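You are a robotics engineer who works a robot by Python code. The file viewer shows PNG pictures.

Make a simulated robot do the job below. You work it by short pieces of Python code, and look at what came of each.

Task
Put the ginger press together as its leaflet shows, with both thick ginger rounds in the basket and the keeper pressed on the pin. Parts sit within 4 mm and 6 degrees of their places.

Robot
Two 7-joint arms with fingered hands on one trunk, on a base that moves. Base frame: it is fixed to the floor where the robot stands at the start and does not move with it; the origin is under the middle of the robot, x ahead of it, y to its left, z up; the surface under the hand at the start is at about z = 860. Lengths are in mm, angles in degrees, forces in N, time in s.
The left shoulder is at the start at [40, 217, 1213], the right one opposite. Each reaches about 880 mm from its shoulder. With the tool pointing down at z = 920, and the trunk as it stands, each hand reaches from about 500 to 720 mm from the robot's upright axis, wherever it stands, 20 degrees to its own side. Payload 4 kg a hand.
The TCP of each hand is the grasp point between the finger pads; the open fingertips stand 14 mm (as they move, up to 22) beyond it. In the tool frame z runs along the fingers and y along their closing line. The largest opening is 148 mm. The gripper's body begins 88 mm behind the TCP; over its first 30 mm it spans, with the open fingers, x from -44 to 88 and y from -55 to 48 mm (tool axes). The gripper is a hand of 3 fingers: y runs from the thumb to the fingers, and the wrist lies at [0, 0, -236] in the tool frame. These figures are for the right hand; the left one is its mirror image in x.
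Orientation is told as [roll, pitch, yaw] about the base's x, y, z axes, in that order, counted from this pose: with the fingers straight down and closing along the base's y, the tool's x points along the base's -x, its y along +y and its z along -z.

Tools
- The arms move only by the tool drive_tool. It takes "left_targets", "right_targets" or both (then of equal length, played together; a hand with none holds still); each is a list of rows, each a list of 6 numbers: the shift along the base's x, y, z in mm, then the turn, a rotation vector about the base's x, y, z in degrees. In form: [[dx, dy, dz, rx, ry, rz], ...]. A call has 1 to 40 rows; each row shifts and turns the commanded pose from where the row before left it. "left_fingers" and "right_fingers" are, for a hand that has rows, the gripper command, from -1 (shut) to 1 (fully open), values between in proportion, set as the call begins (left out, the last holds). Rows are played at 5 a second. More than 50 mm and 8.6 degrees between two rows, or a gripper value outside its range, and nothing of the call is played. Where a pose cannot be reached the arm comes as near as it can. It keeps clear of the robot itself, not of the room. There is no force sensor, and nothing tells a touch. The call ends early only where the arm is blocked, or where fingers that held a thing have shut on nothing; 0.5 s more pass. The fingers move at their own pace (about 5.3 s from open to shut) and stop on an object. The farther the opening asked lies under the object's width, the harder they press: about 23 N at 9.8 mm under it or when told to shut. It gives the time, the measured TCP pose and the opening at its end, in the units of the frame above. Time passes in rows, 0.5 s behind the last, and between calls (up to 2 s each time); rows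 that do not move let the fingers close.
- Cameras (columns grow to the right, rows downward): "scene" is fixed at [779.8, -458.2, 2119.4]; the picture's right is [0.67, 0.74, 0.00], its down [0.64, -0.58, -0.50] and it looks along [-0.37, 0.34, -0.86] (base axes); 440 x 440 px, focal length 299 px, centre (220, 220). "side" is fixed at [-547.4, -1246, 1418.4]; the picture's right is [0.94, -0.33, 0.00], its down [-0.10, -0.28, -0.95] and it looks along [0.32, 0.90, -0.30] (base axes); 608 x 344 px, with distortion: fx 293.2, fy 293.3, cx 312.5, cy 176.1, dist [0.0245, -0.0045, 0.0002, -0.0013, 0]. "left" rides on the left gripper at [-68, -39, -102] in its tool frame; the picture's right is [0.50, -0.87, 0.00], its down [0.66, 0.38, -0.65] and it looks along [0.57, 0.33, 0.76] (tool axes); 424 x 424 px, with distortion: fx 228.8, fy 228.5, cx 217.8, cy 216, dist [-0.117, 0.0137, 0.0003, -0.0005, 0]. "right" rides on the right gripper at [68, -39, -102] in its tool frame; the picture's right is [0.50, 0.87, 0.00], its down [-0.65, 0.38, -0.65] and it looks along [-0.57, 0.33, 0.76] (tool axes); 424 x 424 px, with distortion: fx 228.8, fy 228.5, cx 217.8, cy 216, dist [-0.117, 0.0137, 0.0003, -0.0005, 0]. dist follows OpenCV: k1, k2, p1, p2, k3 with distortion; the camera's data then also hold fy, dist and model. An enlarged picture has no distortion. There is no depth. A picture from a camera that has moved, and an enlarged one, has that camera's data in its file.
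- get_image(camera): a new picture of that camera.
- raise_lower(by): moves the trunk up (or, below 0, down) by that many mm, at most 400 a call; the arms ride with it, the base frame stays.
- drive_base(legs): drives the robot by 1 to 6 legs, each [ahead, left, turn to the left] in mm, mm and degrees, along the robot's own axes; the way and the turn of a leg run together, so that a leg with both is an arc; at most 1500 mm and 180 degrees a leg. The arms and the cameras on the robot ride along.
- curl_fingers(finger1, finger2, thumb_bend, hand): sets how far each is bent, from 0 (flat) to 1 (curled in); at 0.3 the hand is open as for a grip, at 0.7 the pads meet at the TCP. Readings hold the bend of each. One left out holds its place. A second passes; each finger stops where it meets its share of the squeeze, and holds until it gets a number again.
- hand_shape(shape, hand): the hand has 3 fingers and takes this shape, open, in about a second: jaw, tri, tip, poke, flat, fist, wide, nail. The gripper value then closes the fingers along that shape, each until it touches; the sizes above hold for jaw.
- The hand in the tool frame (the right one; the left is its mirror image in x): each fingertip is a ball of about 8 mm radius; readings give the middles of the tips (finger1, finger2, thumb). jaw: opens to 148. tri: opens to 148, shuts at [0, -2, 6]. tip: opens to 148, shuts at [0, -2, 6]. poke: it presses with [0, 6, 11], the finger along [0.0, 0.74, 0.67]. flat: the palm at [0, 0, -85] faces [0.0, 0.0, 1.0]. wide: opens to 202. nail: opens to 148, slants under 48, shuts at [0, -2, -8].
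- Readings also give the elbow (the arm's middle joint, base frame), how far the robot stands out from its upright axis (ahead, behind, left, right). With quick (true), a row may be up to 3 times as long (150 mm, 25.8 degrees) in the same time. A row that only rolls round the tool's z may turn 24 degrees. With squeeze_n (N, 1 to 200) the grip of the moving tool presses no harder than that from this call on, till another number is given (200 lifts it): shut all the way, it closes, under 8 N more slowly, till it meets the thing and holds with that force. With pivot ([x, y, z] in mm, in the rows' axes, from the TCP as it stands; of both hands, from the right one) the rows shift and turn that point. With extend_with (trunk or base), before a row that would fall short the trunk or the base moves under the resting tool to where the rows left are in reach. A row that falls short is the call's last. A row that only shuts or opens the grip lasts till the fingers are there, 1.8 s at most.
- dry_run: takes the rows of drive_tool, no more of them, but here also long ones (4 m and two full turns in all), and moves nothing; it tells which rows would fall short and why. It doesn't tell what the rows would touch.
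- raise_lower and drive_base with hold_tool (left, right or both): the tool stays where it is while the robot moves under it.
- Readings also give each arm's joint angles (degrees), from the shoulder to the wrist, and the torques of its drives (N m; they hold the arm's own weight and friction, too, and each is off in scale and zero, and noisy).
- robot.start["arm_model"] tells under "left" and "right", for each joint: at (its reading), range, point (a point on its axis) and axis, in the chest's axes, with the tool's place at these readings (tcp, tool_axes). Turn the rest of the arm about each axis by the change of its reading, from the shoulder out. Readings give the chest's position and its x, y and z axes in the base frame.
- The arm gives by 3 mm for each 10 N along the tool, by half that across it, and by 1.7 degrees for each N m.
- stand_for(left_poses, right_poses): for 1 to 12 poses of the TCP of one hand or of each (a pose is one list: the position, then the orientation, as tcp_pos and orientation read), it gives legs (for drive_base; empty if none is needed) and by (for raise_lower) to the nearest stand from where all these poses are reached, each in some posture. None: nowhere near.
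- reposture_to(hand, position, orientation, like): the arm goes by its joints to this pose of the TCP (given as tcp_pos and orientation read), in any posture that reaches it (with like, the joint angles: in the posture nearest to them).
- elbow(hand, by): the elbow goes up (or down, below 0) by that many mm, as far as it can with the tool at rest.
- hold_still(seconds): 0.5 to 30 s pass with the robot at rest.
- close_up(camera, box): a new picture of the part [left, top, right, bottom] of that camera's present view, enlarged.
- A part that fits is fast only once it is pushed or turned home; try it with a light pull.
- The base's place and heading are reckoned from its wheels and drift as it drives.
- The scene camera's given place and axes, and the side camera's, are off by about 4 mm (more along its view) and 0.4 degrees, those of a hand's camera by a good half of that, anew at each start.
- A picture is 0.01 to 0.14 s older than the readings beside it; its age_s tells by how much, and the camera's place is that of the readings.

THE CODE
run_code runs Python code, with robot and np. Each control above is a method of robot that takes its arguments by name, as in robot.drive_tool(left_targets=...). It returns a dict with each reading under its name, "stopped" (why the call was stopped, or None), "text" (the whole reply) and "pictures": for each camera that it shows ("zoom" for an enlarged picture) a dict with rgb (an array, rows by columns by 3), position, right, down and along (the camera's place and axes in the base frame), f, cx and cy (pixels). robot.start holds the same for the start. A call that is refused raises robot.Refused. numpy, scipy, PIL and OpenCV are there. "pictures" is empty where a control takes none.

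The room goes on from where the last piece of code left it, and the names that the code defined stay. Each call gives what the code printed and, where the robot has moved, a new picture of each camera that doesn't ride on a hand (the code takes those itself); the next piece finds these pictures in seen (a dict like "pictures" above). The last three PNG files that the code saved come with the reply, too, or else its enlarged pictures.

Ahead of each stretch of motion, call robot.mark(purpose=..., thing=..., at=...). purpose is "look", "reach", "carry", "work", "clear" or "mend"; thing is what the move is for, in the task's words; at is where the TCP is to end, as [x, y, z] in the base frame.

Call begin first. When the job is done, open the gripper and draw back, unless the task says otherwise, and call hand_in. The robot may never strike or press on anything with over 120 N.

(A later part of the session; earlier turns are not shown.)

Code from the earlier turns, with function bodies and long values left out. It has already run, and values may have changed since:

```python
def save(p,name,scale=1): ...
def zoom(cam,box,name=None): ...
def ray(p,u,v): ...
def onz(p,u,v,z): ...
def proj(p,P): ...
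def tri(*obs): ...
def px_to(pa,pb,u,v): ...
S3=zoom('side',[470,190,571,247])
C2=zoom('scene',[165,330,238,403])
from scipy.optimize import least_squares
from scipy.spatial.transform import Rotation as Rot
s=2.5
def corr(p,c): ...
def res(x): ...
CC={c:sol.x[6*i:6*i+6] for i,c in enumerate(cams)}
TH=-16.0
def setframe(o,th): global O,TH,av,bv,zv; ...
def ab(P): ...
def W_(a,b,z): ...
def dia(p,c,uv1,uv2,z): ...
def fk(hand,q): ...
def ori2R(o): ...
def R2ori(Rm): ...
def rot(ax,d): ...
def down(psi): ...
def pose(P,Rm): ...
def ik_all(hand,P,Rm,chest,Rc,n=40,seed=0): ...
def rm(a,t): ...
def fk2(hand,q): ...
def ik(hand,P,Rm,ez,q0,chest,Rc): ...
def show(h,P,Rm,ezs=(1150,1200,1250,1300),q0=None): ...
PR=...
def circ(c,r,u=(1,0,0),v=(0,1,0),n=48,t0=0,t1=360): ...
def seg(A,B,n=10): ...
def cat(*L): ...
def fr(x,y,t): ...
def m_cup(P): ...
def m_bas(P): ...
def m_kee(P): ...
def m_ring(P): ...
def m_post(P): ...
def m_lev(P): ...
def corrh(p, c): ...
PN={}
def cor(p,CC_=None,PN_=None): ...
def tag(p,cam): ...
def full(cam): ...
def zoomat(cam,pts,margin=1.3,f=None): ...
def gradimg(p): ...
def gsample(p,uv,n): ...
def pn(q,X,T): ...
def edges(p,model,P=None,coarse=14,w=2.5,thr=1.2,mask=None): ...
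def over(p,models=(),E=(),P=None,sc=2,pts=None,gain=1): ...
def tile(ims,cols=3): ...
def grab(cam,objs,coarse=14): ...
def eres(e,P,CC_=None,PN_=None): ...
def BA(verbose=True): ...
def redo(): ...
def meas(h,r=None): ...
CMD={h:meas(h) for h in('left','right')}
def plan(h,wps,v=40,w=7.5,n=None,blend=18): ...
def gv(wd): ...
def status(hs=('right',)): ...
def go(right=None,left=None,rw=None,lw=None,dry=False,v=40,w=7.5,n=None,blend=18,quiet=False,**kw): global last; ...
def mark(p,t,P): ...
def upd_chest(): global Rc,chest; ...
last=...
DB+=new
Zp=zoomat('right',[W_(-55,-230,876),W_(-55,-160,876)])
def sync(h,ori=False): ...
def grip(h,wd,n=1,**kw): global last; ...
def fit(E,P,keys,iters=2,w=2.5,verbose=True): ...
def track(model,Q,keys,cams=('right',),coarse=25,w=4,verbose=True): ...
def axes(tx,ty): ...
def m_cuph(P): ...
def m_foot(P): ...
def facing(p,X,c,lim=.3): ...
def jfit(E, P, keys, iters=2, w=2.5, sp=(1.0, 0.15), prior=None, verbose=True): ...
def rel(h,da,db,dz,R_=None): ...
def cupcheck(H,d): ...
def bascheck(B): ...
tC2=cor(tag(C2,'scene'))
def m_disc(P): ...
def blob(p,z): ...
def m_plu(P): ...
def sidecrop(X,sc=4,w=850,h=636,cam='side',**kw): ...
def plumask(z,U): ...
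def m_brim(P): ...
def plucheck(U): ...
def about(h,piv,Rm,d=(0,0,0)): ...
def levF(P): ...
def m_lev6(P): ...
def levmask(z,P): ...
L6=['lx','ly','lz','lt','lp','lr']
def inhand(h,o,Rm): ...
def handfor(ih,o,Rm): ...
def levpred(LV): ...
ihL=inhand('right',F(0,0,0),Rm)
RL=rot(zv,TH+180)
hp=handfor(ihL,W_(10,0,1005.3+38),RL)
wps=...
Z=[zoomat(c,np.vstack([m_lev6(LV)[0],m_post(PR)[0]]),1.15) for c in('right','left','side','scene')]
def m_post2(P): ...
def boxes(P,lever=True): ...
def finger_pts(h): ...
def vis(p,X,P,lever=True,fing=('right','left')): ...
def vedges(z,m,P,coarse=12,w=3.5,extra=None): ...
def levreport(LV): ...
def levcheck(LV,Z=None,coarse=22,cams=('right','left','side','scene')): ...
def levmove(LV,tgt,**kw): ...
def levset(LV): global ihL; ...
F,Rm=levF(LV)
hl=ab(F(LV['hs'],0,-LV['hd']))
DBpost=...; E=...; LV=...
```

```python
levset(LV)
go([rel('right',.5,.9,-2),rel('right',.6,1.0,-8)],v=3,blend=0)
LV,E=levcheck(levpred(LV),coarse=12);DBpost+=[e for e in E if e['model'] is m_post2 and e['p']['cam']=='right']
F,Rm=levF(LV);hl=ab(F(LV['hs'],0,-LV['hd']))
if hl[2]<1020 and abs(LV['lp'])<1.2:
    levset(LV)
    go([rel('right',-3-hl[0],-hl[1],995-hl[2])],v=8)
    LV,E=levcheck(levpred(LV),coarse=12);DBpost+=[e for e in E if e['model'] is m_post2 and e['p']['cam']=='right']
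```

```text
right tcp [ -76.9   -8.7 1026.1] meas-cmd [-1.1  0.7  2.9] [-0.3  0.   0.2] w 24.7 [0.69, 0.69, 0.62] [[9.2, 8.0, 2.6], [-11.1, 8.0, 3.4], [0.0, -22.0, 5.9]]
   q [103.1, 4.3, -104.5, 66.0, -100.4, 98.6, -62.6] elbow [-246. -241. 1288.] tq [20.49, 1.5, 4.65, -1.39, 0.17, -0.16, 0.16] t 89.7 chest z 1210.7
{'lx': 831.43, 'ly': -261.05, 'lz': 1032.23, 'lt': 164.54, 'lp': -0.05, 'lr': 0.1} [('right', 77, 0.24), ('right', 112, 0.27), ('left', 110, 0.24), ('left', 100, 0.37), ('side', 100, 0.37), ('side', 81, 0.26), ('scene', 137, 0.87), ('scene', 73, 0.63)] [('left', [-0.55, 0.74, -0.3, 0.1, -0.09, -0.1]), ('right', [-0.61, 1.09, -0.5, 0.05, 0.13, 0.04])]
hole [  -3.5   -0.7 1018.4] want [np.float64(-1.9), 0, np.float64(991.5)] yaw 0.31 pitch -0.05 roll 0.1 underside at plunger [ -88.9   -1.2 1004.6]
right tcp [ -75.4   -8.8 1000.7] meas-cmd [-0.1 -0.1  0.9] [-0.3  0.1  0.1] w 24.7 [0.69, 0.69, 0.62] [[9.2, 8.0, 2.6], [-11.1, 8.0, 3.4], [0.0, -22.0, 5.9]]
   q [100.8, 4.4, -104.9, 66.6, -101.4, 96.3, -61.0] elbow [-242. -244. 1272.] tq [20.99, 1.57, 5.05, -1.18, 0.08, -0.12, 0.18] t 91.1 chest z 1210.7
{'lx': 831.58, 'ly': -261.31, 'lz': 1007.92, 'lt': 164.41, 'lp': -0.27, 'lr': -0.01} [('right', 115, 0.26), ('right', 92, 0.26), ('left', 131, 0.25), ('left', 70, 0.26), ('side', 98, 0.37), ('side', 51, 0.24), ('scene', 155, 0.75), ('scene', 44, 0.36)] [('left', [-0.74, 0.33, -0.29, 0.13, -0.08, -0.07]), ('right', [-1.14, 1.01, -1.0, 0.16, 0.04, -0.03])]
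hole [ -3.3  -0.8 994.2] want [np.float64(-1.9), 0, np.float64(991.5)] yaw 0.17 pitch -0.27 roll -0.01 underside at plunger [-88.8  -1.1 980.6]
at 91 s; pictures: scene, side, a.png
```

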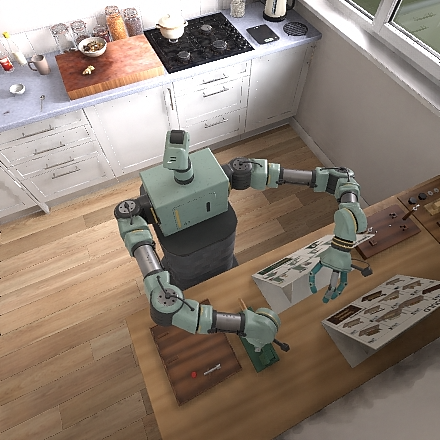

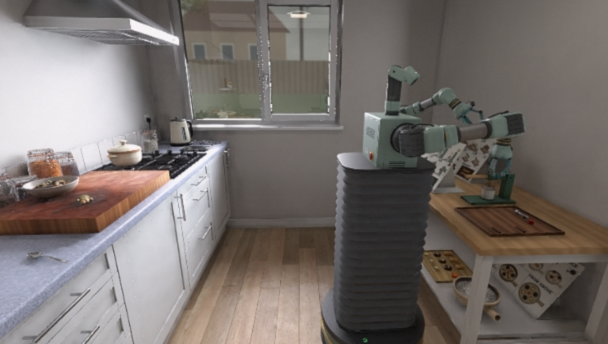

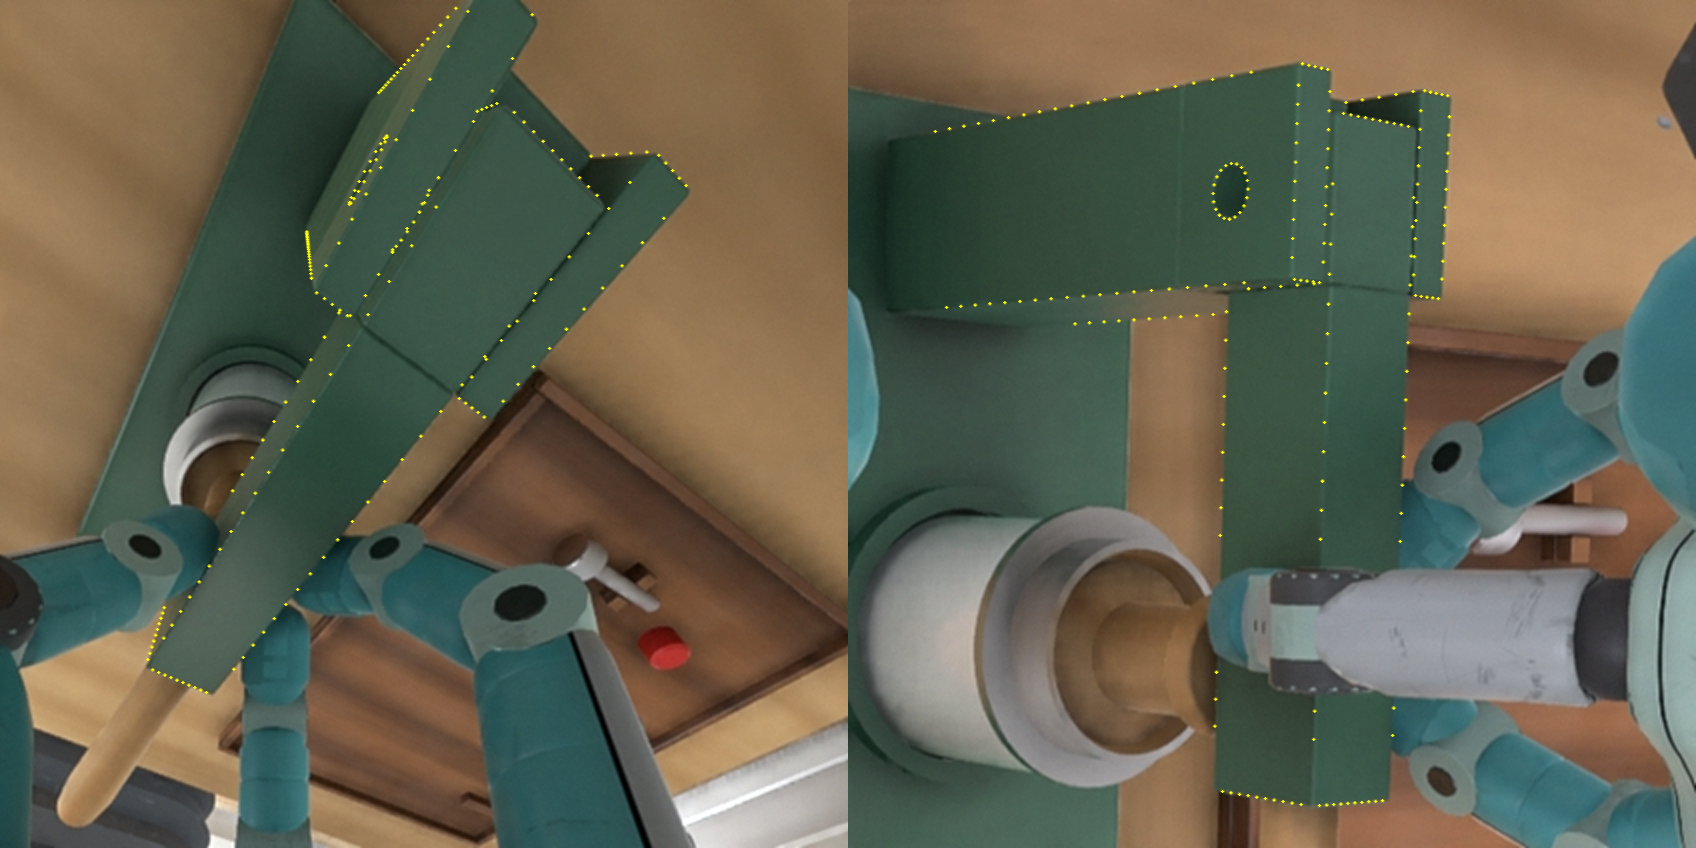

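```python
levset(LV)
go([rel('right',1.6,.7,-1),rel('right',1.7,.7,-3.4)],v=2.5,blend=0)
LV,E=levcheck(levpred(LV),coarse=12);DBpost+=[e for e in E if e['model'] is m_post2 and e['p']['cam']=='right']
save(sidecrop(W_(-45,0,985),w=1200,gain=1.4),'b.png')
```

```text
right tcp [ -74.7   -7.8 1000.2] meas-cmd [-1.1  0.2  3.8] [-0.2 -0.   0.2] w 24.7 [0.69, 0.69, 0.62] [[9.2, 8.0, 2.6], [-11.1, 8.0, 3.4], [0.0, -22.0, 5.9]]
   q [100.4, 3.9, -105.0, 65.6, -101.3, 96.2, -61.5] elbow [-242. -239. 1272.] tq [20.55, 1.39, 4.58, -1.46, 0.09, -0.16, 0.04] t 92.1 chest z 1210.8
{'lx': 833.64, 'ly': -260.49, 'lz': 1005.37, 'lt': 164.4, 'lp': 0.03, 'lr': 0.21} [('right', 122, 0.24), ('right', 72, 0.24), ('left', 127, 0.37), ('left', 65, 0.35), ('side', 97, 0.25), ('side', 46, 0.24), ('scene', 148, 0.62), ('scene', 43, 0.45)] [('left', [-0.64, 0.23, -0.35, 0.13, -0.11, -0.11]), ('right', [-1.5, -0.21, -0.93, 0.12, 0.08, 0.04])]
hole [ -1.5   0.5 991.6] want [np.float64(-1.9), 0, np.float64(991.5)] yaw 0.17 pitch 0.03 roll 0.21 underside at plunger [-86.9   0.1 977.6]
at 92 s; pictures: scene, side, a.png, b.png
```

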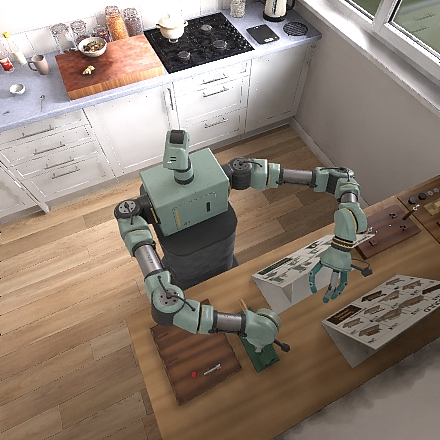

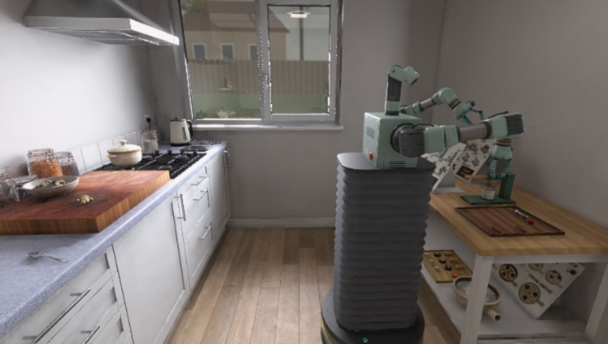

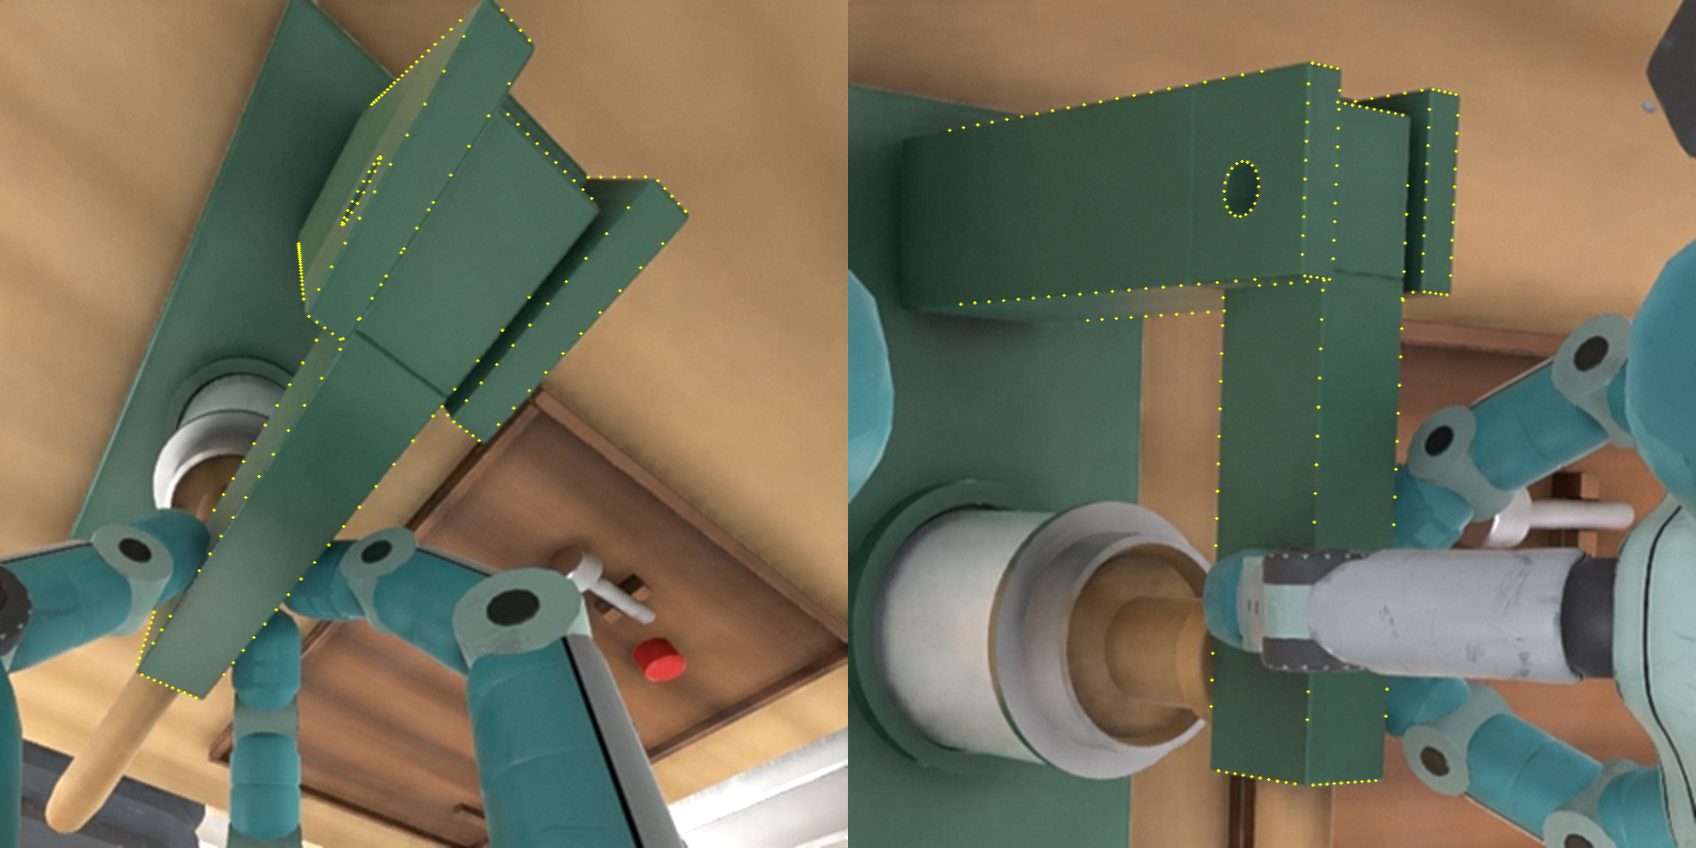

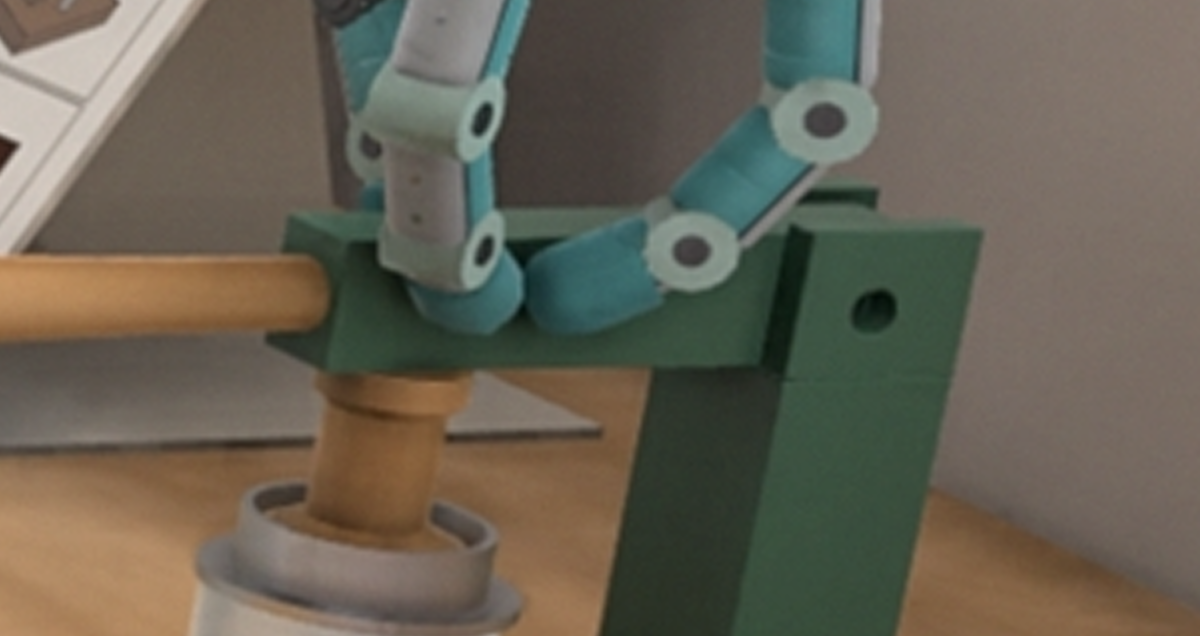

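```python
for n,u,v in [('head',765,527),('head',812,499),('head',845,571),('head',798,599),('tip',592,668)]:print(n,ab(onz(tC2,u/s,v/s,877)))
mark('clear','lever',CMD['right'][0]+[0,0,40])
grip('right',56)
LV,E=levcheck(LV,coarse=12)
mark('reach','pin',W_(-56,-173,882))
go([rel('right',0,0,38),(W_(-66,-75,1036),down(180))],v=26,blend=8)
go([(W_(-58,-165,985),None),(W_(-56,-173,912),None)],v=34,blend=14,rw=33)
zp=zoomat('right',[W_(-56,-232,877),W_(-56,-158,877),W_(-70,-158,877),W_(-42,-158,877)],1.3)
LV,E=levcheck(LV,coarse=12,cams=('left','scene','side'))
save(tile([over(zp,sc=2,gain=1.3),sidecrop(W_(-56,-190,885),gain=1.3)]),'b.png')
```

```text
head [ -65.3 -177.   877. ]
head [ -65.7 -163.7  877. ]
head [ -47.6 -163.6  877. ]
head [ -47.2 -176.8  877. ]
tip [ -56.2 -228.8  877. ]
right tcp [-74.8  -8.  999.8] meas-cmd [-1.2  0.   3.4] [-0.1 -0.   0.1] w 55.8 [0.56, 0.56, 0.55] [[29.8, 18.0, 5.2], [-29.2, 17.7, 4.6], [0.0, -36.2, 5.7]]
   q [100.3, 3.9, -105.0, 65.5, -101.3, 96.1, -61.5] elbow [-241. -242. 1272.] tq [18.77, 0.7, 3.94, -0.69, 0.06, 0.01, 0.13] t 93.3 chest z 1212.4
{'lx': 833.69, 'ly': -260.81, 'lz': 1005.29, 'lt': 164.24, 'lp': 0.07, 'lr': 0.07} [('right', 119, 0.26), ('right', 80, 0.19), ('left', 125, 0.38), ('left', 60, 0.34), ('side', 89, 0.37), ('side', 52, 0.24), ('scene', 137, 0.75), ('scene', 43, 0.49)] [('left', [-0.64, 0.29, -0.07, 0.13, -0.08, -0.08]), ('right', [-1.24, -0.31, -0.83, 0.11, 0.08, 0.01])]
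hole [ -1.3   0.2 991.5] want [np.float64(-1.9), 0, np.float64(991.5)] yaw 0.0 pitch 0.07 roll 0.07 underside at plunger [-86.7   0.2 977.4]
right tcp [ -69.7  -75.  1038. ] meas-cmd [-3.7  0.   2. ] [-0.1  0.   0.3] w 56.3 [0.55, 0.55, 0.55] [[30.6, 17.7, 6.3], [-31.1, 17.5, 5.5], [0.0, -36.2, 5.7]]
   q [105.9, 11.7, -106.9, 71.7, -101.3, 99.0, -64.5] elbow [-250. -290. 1304.] tq [19.16, 0.76, 3.7, -1.27, 0.11, -0.01, 0.11] t 95.2 chest z 1212.4
right tcp [ -56.5 -173.   913.4] meas-cmd [-0.5  0.   1.4] [-0.1  0.1  0.3] w 33.1 [0.61, 0.61, 0.61] [[20.8, 11.1, 5.3], [-21.1, 11.2, 5.3], [0.7, -24.1, 5.6]]
   q [94.6, 22.7, -110.6, 75.3, -106.3, 86.7, -65.4] elbow [-255. -358. 1231.] tq [18.3, 0.8, 3.65, -0.67, 0.03, -0.14, 0.12] t 97.3 chest z 1212.4
{'lx': 833.62, 'ly': -260.5, 'lz': 1005.55, 'lt': 164.31, 'lp': 0.27, 'lr': 0.46} [('left', 127, 0.37), ('left', 78, 0.25), ('scene', 149, 0.5), ('scene', 97, 0.37), ('side', 99, 0.25), ('side', 76, 0.13)] [('left', [-0.5, 0.2, -0.36, 0.13, -0.08, -0.12])]
hole [ -1.4   0.4 991.7] want [np.float64(-1.9), 0, np.float64(991.5)] yaw 0.08 pitch 0.27 roll 0.46 underside at plunger [-86.8   0.2 977.3]
at 97 s; pictures: scene, side, a.png, b.png
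```

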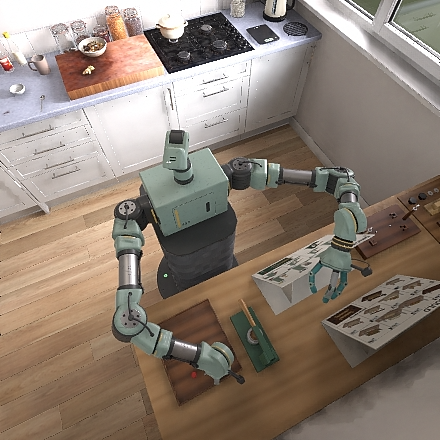

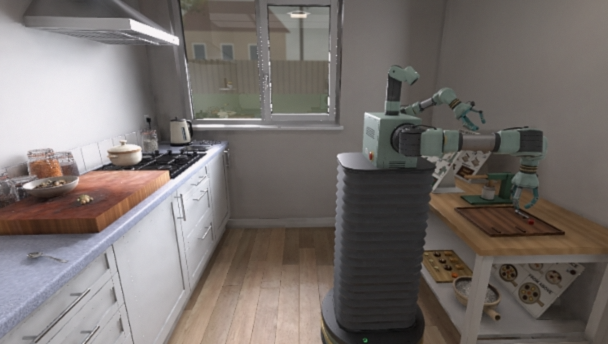

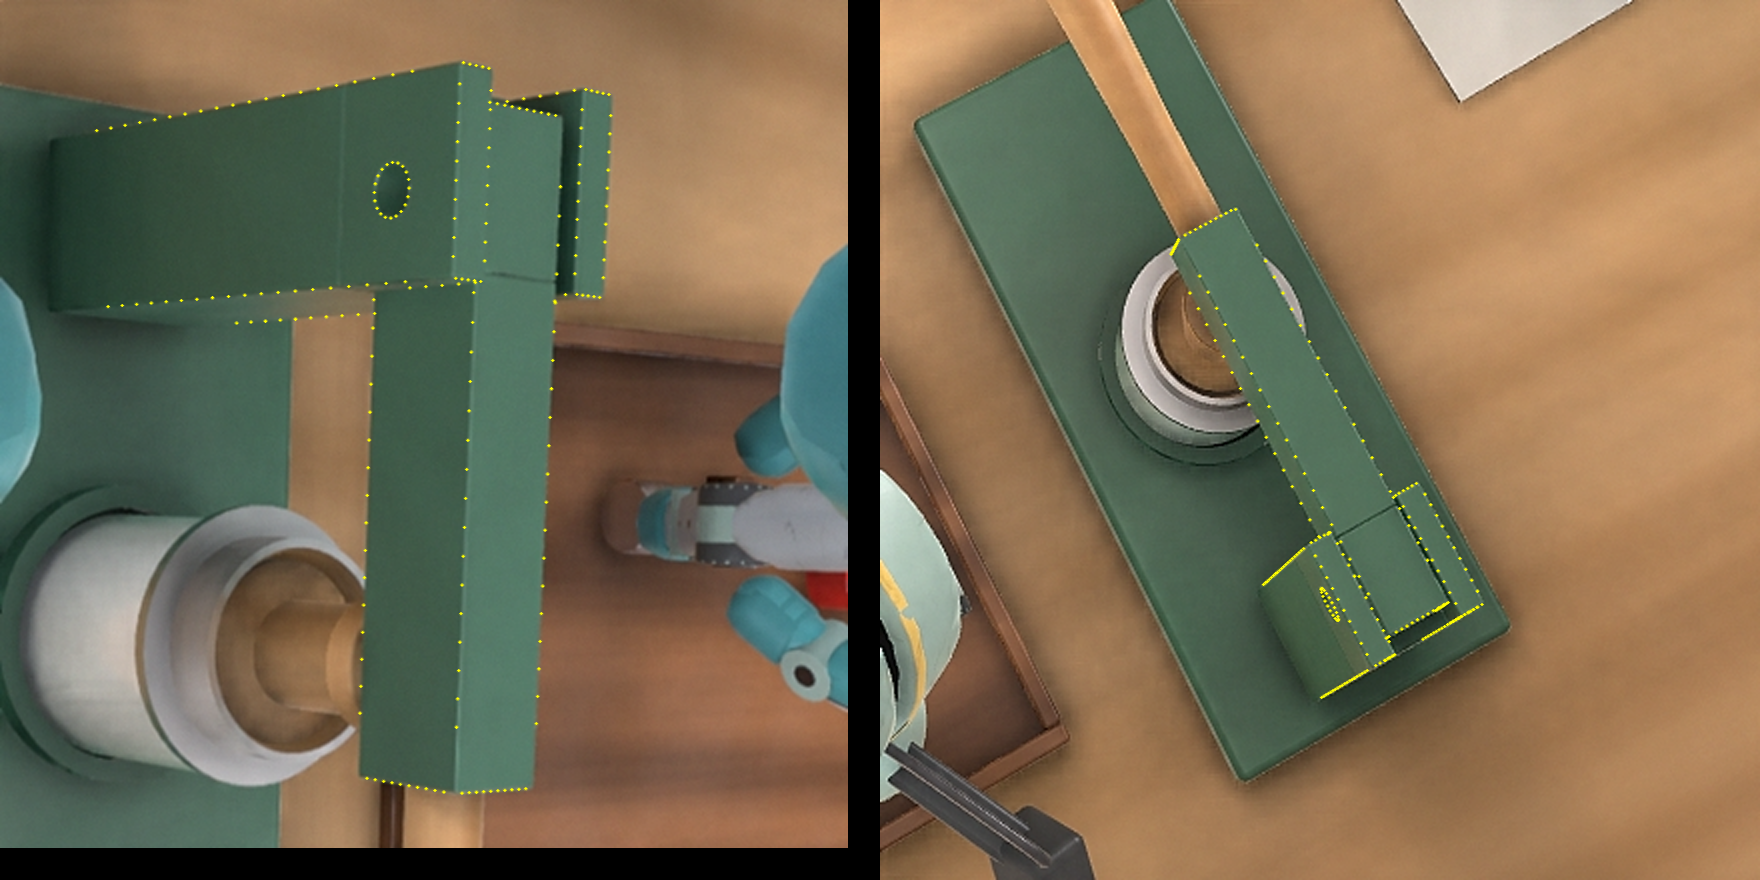

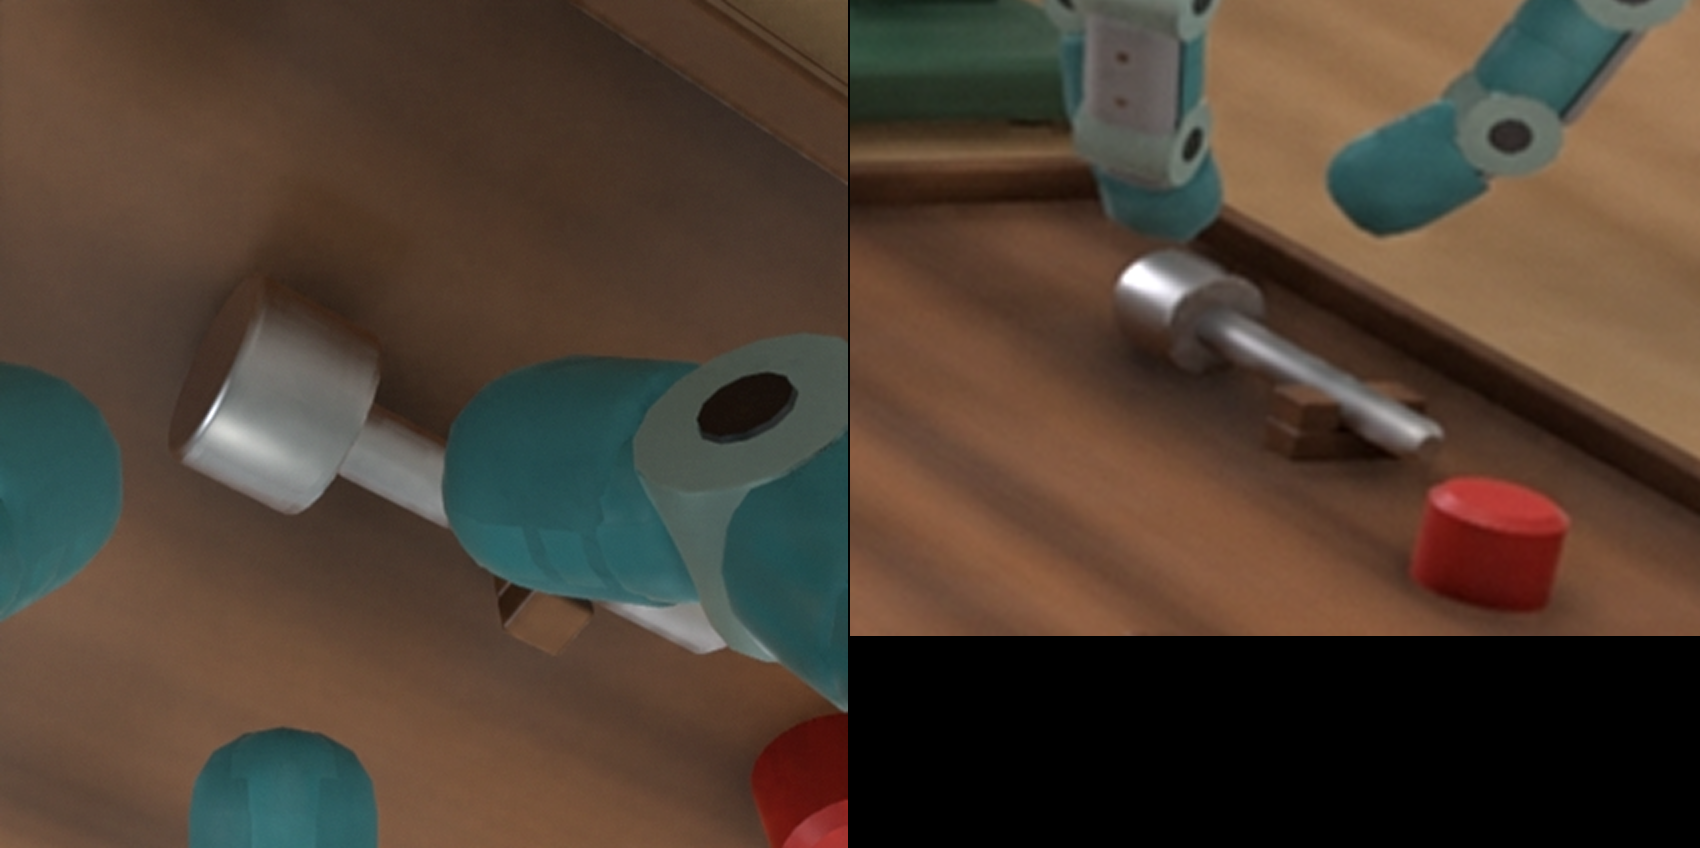

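```python
def pinF(P):
    t,p=np.radians(P['pt']),np.radians(P['pp']);d=np.array([np.cos(t)*np.cos(p),np.sin(t)*np.cos(p),np.sin(p)])
    return np.array([P['px'],P['py'],P['pz']]),d
def cylbasis(o,c,d):
    e=o-c;e=e-(e@d)*d;D=np.linalg.norm(e);e=e/D;return e,np.cross(d,e),D
def sil(o,c,d,r,s0,s1,n):
    e,f,D=cylbasis(o,c,d);k=r/D
    return cat(*[seg(c+d*s0+r*(k*e+g*np.sqrt(1-k*k)*f),c+d*s1+r*(k*e+g*np.sqrt(1-k*k)*f),n) for g in(-1,1)])
def pinmodel(p):
    o=cor(p)['position']
    def m(P):
        c,d=pinF(P);e,f,D=cylbasis(o,c,d);front=(o-c)@d>0
        return cat(sil(o,c,d,P['prh'],-P['plh'],0,10),sil(o,c,d,P['prs'],3,P['pls']-2,24),
          circ(c-d*P['plh'],P['prh'],e,f,24,*((-75,80) if front else (0,360))),circ(c,P['prh'],e,f,24,*((0,360) if front else (-75,80))),
          circ(c+d*P['pls'],P['prt'],e,f,8,*((120,250) if front else (-60,70))))
    return m
PN0=dict(PN)
src=open('/dev/null')
DB+=DBpost
keep=dict(PR)
def BA2():
    # mounts only: the stand's frame stays as it is
    cams=['right','left'];Es=[e for e in DB if e['p']['cam'] in cams];pids=sorted({e['p']['pid'] for e in Es})
    x0=np.r_[CC['right'],CC['left'],np.zeros(3),np.concatenate([PN.get(i,np.zeros(6)) for i in pids])]
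    def un(x):return dict(CC,right=x[:6],left=x[6:12]),{c:x[15+6*i:21+6*i] for i,c in enumerate(pids)}
    def f(x):
        C,N=un(x);r=[]
        for e in Es:d=eres(e,PR,C,N);r.append(np.sign(d)*np.sqrt(np.log1p((d/.7)**2))*.7/1.5)
        for c in cams:r.append(np.r_[C[c][:3]/1.5,C[c][3:]/.2])
        for i in pids:r.append(np.r_[(N[i][:3]-x[12:15])/.6,N[i][3:]/.08])
        r.append(x[12:15]/2);return np.concatenate(r)
    so=least_squares(f,x0,max_nfev=15);return un(so.x),so.x[12:15]
(Cn,Nn),g0=BA2();print(Cn['right'].round(2),Cn['left'].round(2),'world offset',g0.round(2));print({k[0]+str(k[3]):(v[:3]-g0).round(1).tolist() for k,v in Nn.items()})
c=W_(-56.3,-177,877)
PI=dict(LV,px=c[0],py=c[1],pz=c[2],pt=TH-90,pp=0,prh=9,plh=13.3,prs=3.75,pls=51.5,prt=2.6)
ps=[Zp,tag(C2,'scene'),tag(S3,'side')]
PI,E=fit([edges(p,pinmodel(p),PI,coarse=5,w=3.5) for p in ps],PI,['px','py','pz','pt','pp','prh','plh','prs','pls','prt'],iters=3);print(ab(pinF(PI)[0]),PI['pt']-TH)
save(tile([over(Zp,[pinmodel(Zp)],P=PI),over(zp,[pinmodel(zp)],P=PI)]),'a.png')
```

```text
[-0.94  1.67  1.09 -0.04 -0.05 -0.03] [ 0.98  0.29  0.96 -0.11  0.06  0.14] world offset [-0.74  0.37 -0.37]
{'left1298.5': [-0.3, -0.1, 0.2], 'left1307.5': [0.2, -0.4, -0.0], 'left1307.7': [-0.1, 0.3, -0.3], 'right1289.3': [0.2, 0.2, 0.1], 'right1161.2': [0.1, -0.1, 0.4], 'right1133.0': [0.3, -0.1, 0.3], 'right1126.8': [0.3, 0.2, 0.1], 'right1103.3': [-0.0, 0.3, -0.3], 'right1139.7': [-0.3, 0.6, -0.2], 'right1100.2': [-0.4, -0.8, -0.4]}
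{'px': 718.83, 'py': -412.57, 'pz': 878.31, 'pt': -104.09, 'pp': -0.23, 'prh': 9.35, 'plh': 13.5, 'prs': 3.38, 'pls': 51.35, 'prt': -1.71} [(108, 0.55), (123, 0.52), (90, 0.33)]
[ -56.  -177.   878.3] -88.31873412712235
at 97 s; pictures: a.png
```

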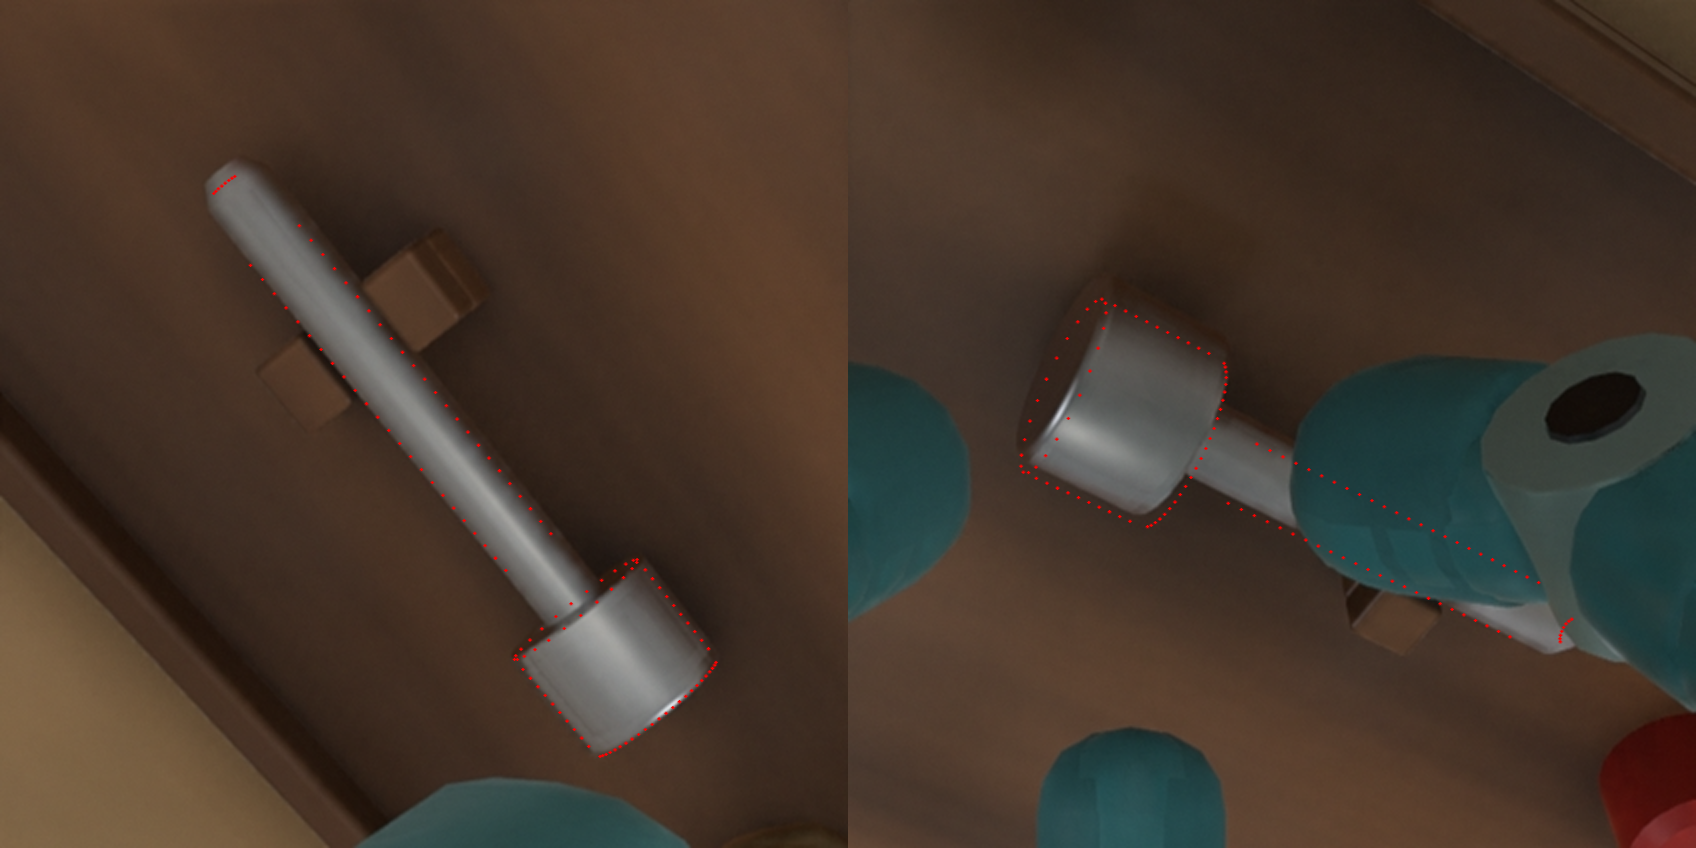

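```python
CC.update(Cn);PN.clear();PN.update(Nn);G0=np.r_[g0,0,0,0]
def cor(p,CC_=None,PN_=None):
    CC_=CC_ or CC;PN_=PN if PN_ is None else PN_
    if p['cam'] in('scene','side'):return corr(p,CC_[p['cam']])
    return corr(corrh(p,CC_[p['cam']]),PN_.get(p['pid'],G0))
zp2=zoomat('right',[W_(-56,-172,877)])
c=W_(-56.1,-177,877.2)
PI.update(px=c[0],py=c[1],pz=c[2],pt=TH-89.3,pp=0,prh=10,plh=14,prs=4,pls=53,prt=2.5)
ps=[Zp,zp2,tag(C2,'scene'),tag(S3,'side')]
E=[edges(p,pinmodel(p),PI,coarse=0,w=2.5 if p is not zp2 else 6,thr=.5,mask=vis(p,pinmodel(p)(PI)[0],PI) if p is zp2 else None) for p in ps]
PI1,E=fit(E,PI,['px','py','pz','pt'],iters=0);print(ab(pinF(PI1)[0]),PI1['pt']-TH)
save(tile([over(p,[pinmodel(p)],P=PI,gain=2.5) for p in ps[:2]]),'a.png')
save(tile([over(ps[2],[pinmodel(ps[2])],P=PI,gain=1.6,sc=6)[1100:1736,1330:2130],over(ps[3],[pinmodel(ps[3])],P=PI,gain=1.6,sc=8)[850:1486,2100:2950]]),'b.png')
```

```text
{'px': 718.92, 'py': -412.69, 'pz': 877.46, 'pt': -104.99} [(91, 0.38), (44, 2.33), (116, 0.55), (96, 0.47)]
[ -55.9 -177.1  877.5] -89.22420346505706
at 97 s; pictures: a.png, b.png
```

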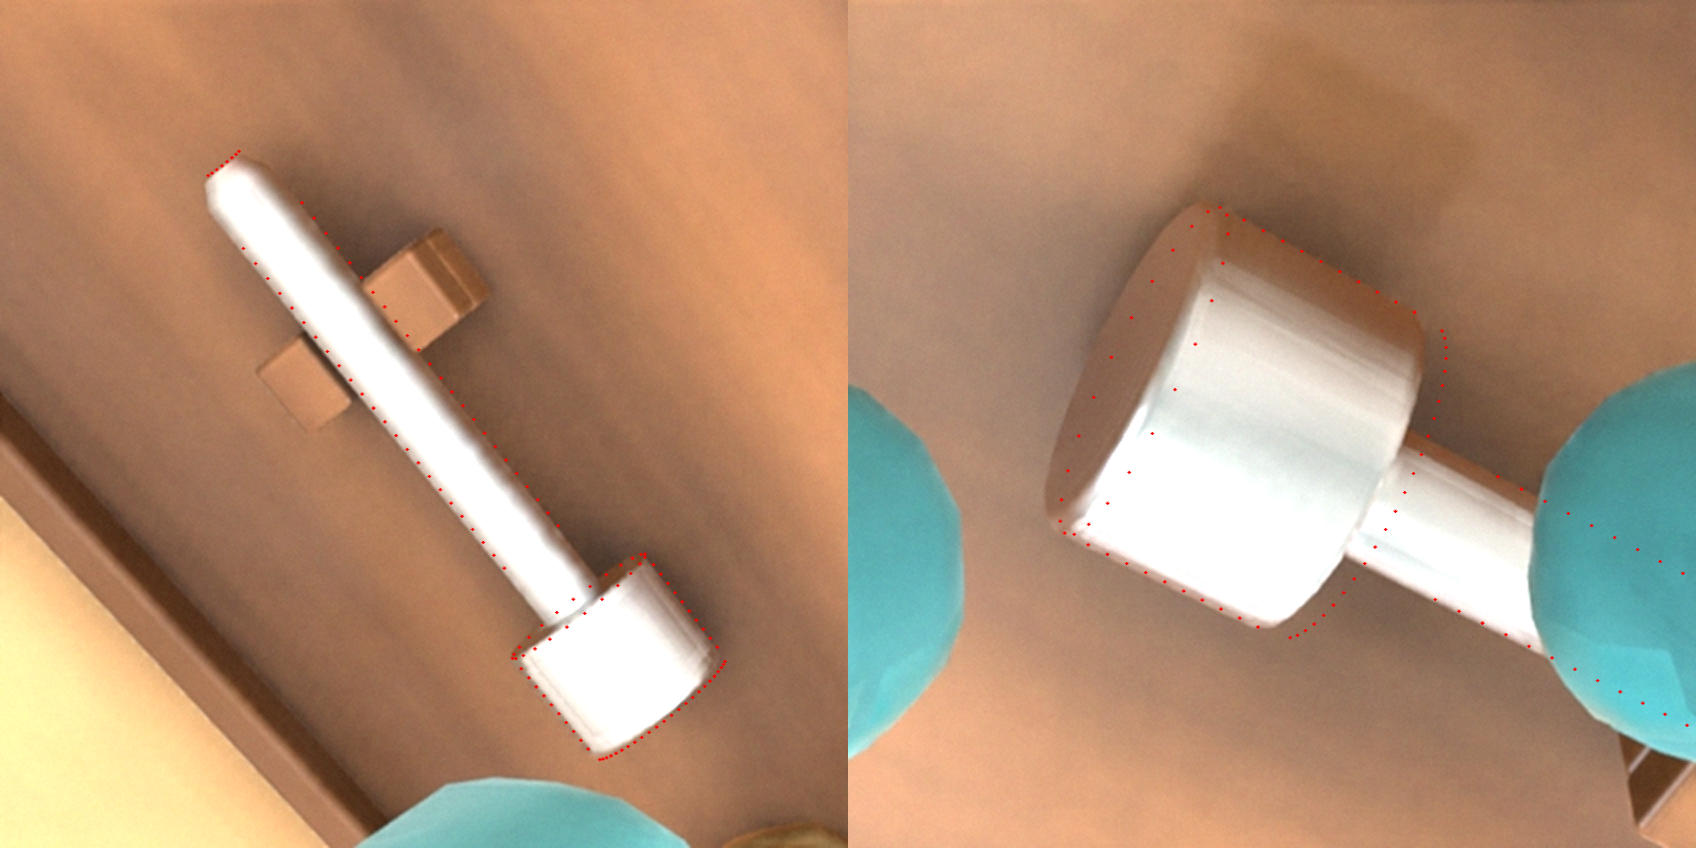

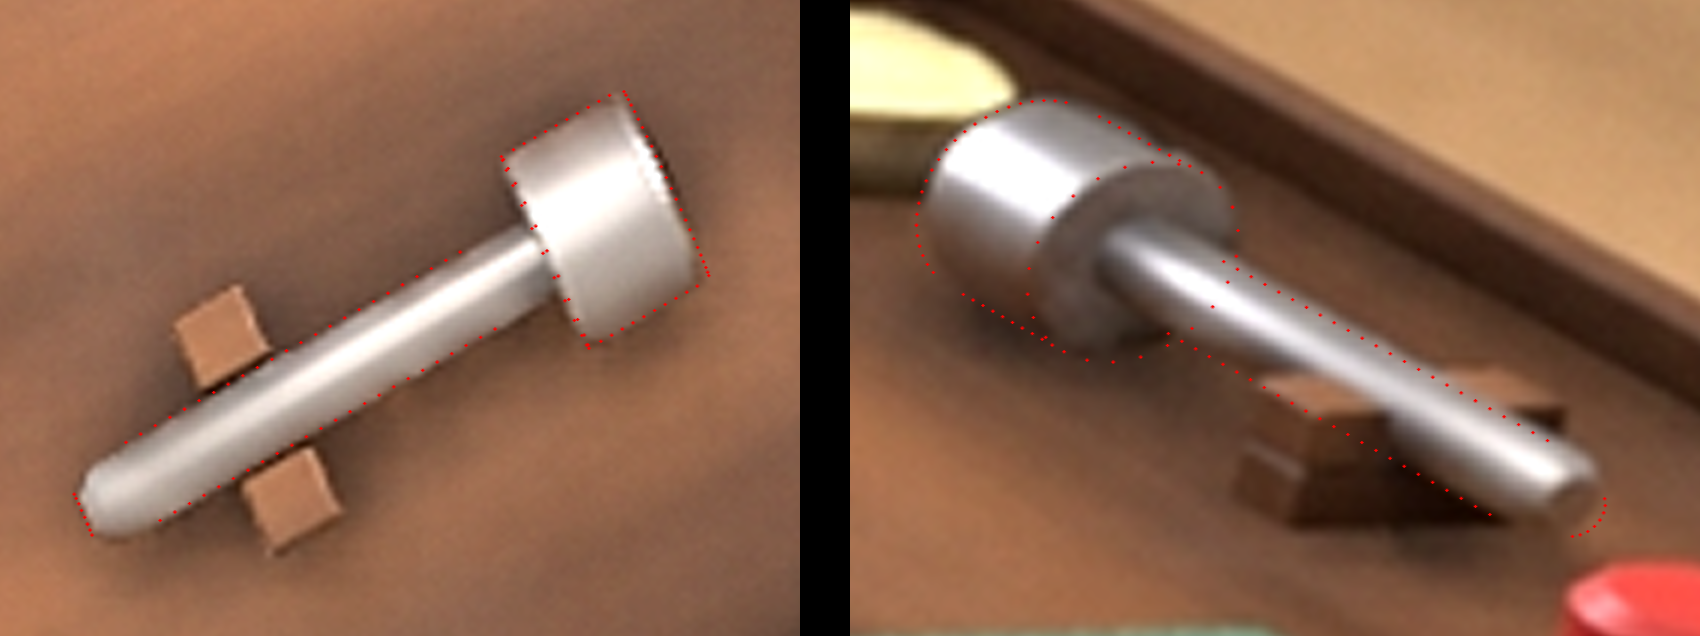

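```python
PI.update(prh=9.9,plh=13.8,pls=52.5,prt=2.2)
go([rel('right',1.3,.5,881.2-912,down(180.7))],v=11)
z=zoomat('right',[W_(-56,-176,877)]);m=pinmodel(z)
PI1,E=fit([edges(z,m,PI,coarse=30,w=4,thr=.5,mask=vis(z,m(PI)[0],PI))],PI,['px','py'])
print('shoulder in tool frame',inhand('right',pinF(PI1)[0]-g0,np.eye(3))[0].round(1))
save(tile([over(z,[m],P=PI1,gain=2),sidecrop(W_(-56,-180,885),gain=1.4,sc=6,h=848)]),'a.png')
```

```text
right tcp [ -56.1 -173.6  882.3] meas-cmd [-1.4 -1.1  1.1] [-0.1  0.2  0.3] w 33.1 [0.61, 0.61, 0.61] [[20.8, 11.1, 5.3], [-21.1, 11.2, 5.3], [0.7, -24.1, 5.6]]
   q [91.3, 22.0, -110.9, 73.3, -107.1, 84.1, -65.5] elbow [-256. -356. 1211.] tq [18.32, 0.67, 4.0, -0.26, -0.03, -0.18, 0.19] t 98.6 chest z 1212.4
{'px': 718.78, 'py': -411.05} [(76, 0.56)]
shoulder in tool frame [0.4 2.1 4.7]
at 99 s; pictures: scene, side, a.png
```

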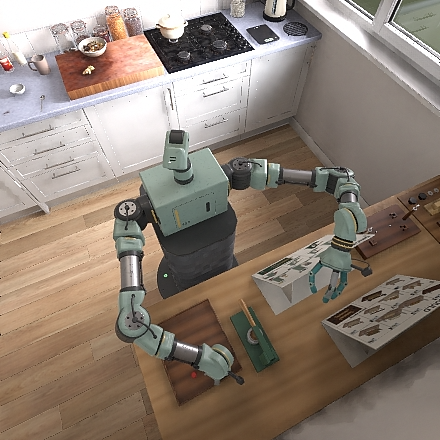

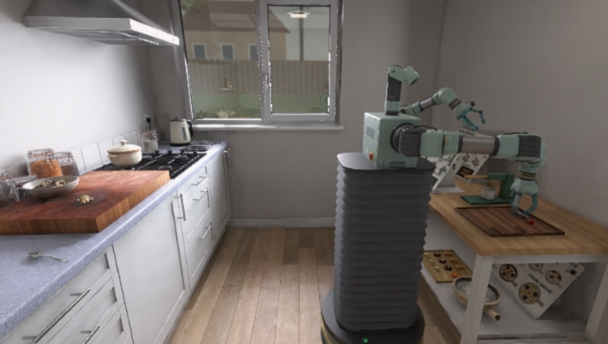

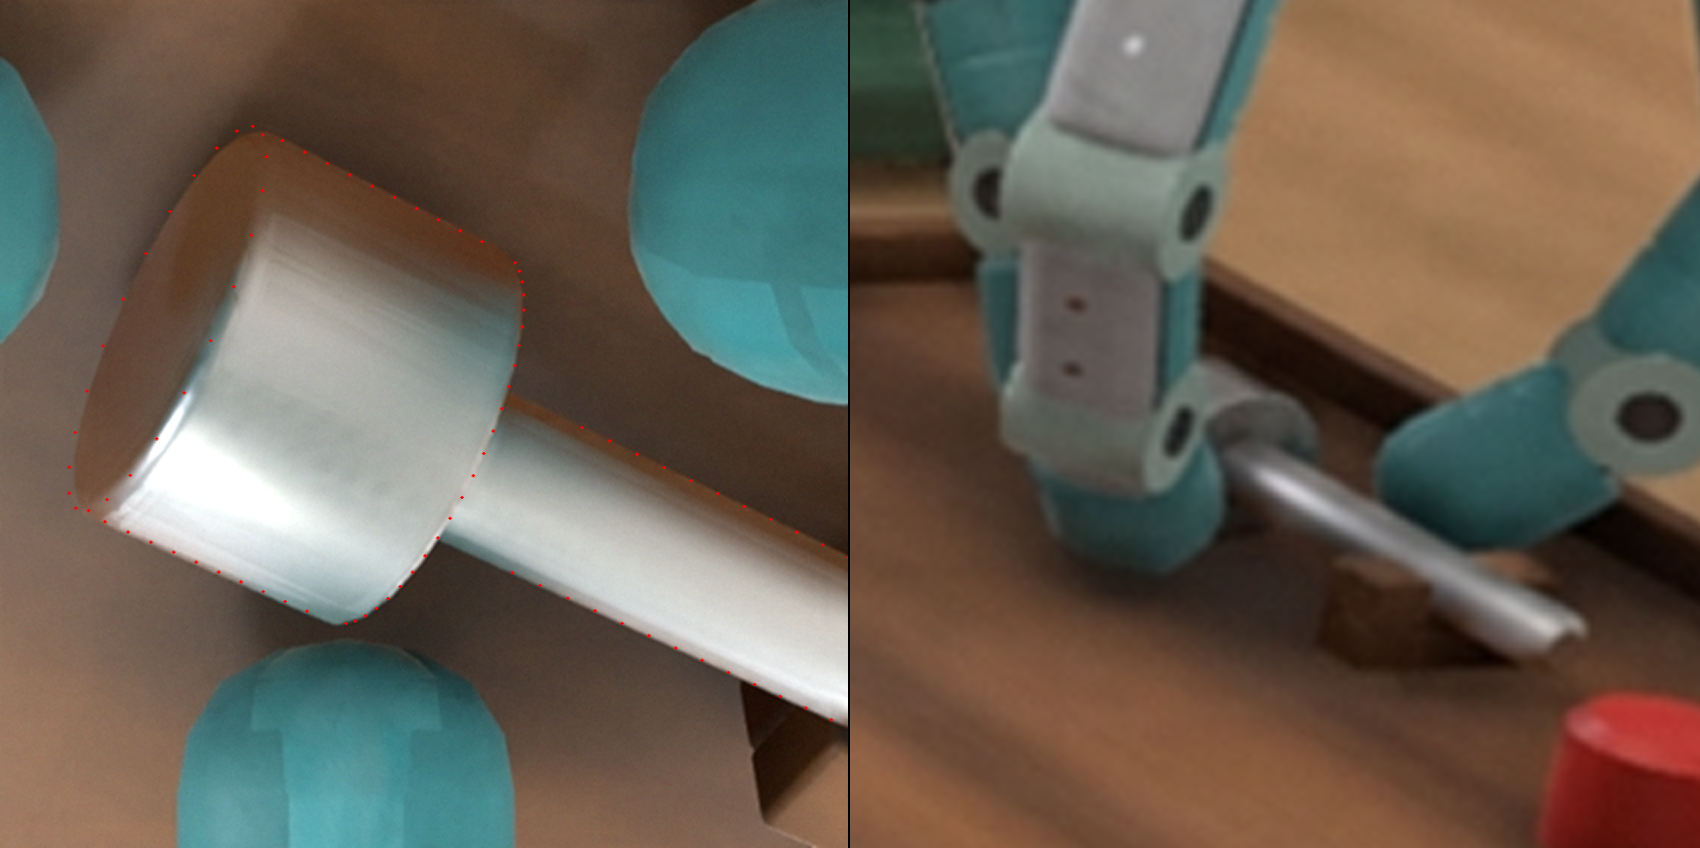

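```python
grip('right',8,squeeze_n=9)
P5=['px','py','pz','pt','pp']
def pinrep(P):
    c,d=pinF(P);P_,R_=meas('right');print('shoulder',ab(c),'tip',ab(c+d*P['pls']),'yaw',round(P['pt']-TH,1),'pitch',round(P['pp'],1),'in hand',(R_.T@(c-g0-P_)).round(1),(R_.T@d).round(3))
z=zoomat('right',[W_(-56,-162,877),W_(-56,-230,877)]);m=pinmodel(z)
PI1,E=fit([edges(z,m,PI1,coarse=15,w=5,thr=.5,mask=vis(z,m(PI1)[0],PI1))],PI1,P5);pinrep(PI1)
save(tile([over(z,[m],P=PI1,gain=2),sidecrop(W_(-56,-180,885),gain=1.4,sc=6,h=848)]),'a.png')
```

```text
right tcp [ -56.3 -173.7  882.3] meas-cmd [-1.6 -1.2  1.1] [-0.1  0.2  0.3] w 19.4 [0.68, 0.68, 0.64] [[10.1, 8.3, 3.9], [-10.6, 8.5, 4.1], [-0.3, -17.0, 5.4]]
   q [91.2, 22.0, -110.9, 73.3, -107.1, 84.0, -65.4] elbow [-254. -358. 1213.] tq [19.38, 1.0, 3.89, -0.12, 0.06, -0.09, 0.16] t 99.8 chest z 1212.4
{'px': 719.81, 'py': -408.57, 'pz': 880.12, 'pt': -106.77, 'pp': -1.76} [(61, 0.12)]
shoulder [ -56.2 -172.9  880.1] tip [ -57.1 -225.4  878.5] yaw -91.0 pitch -1.8 in hand [ 0.9 -0.6  1.8] [-0.034  0.999  0.034]
at 100 s; pictures: scene, side, a.png
```

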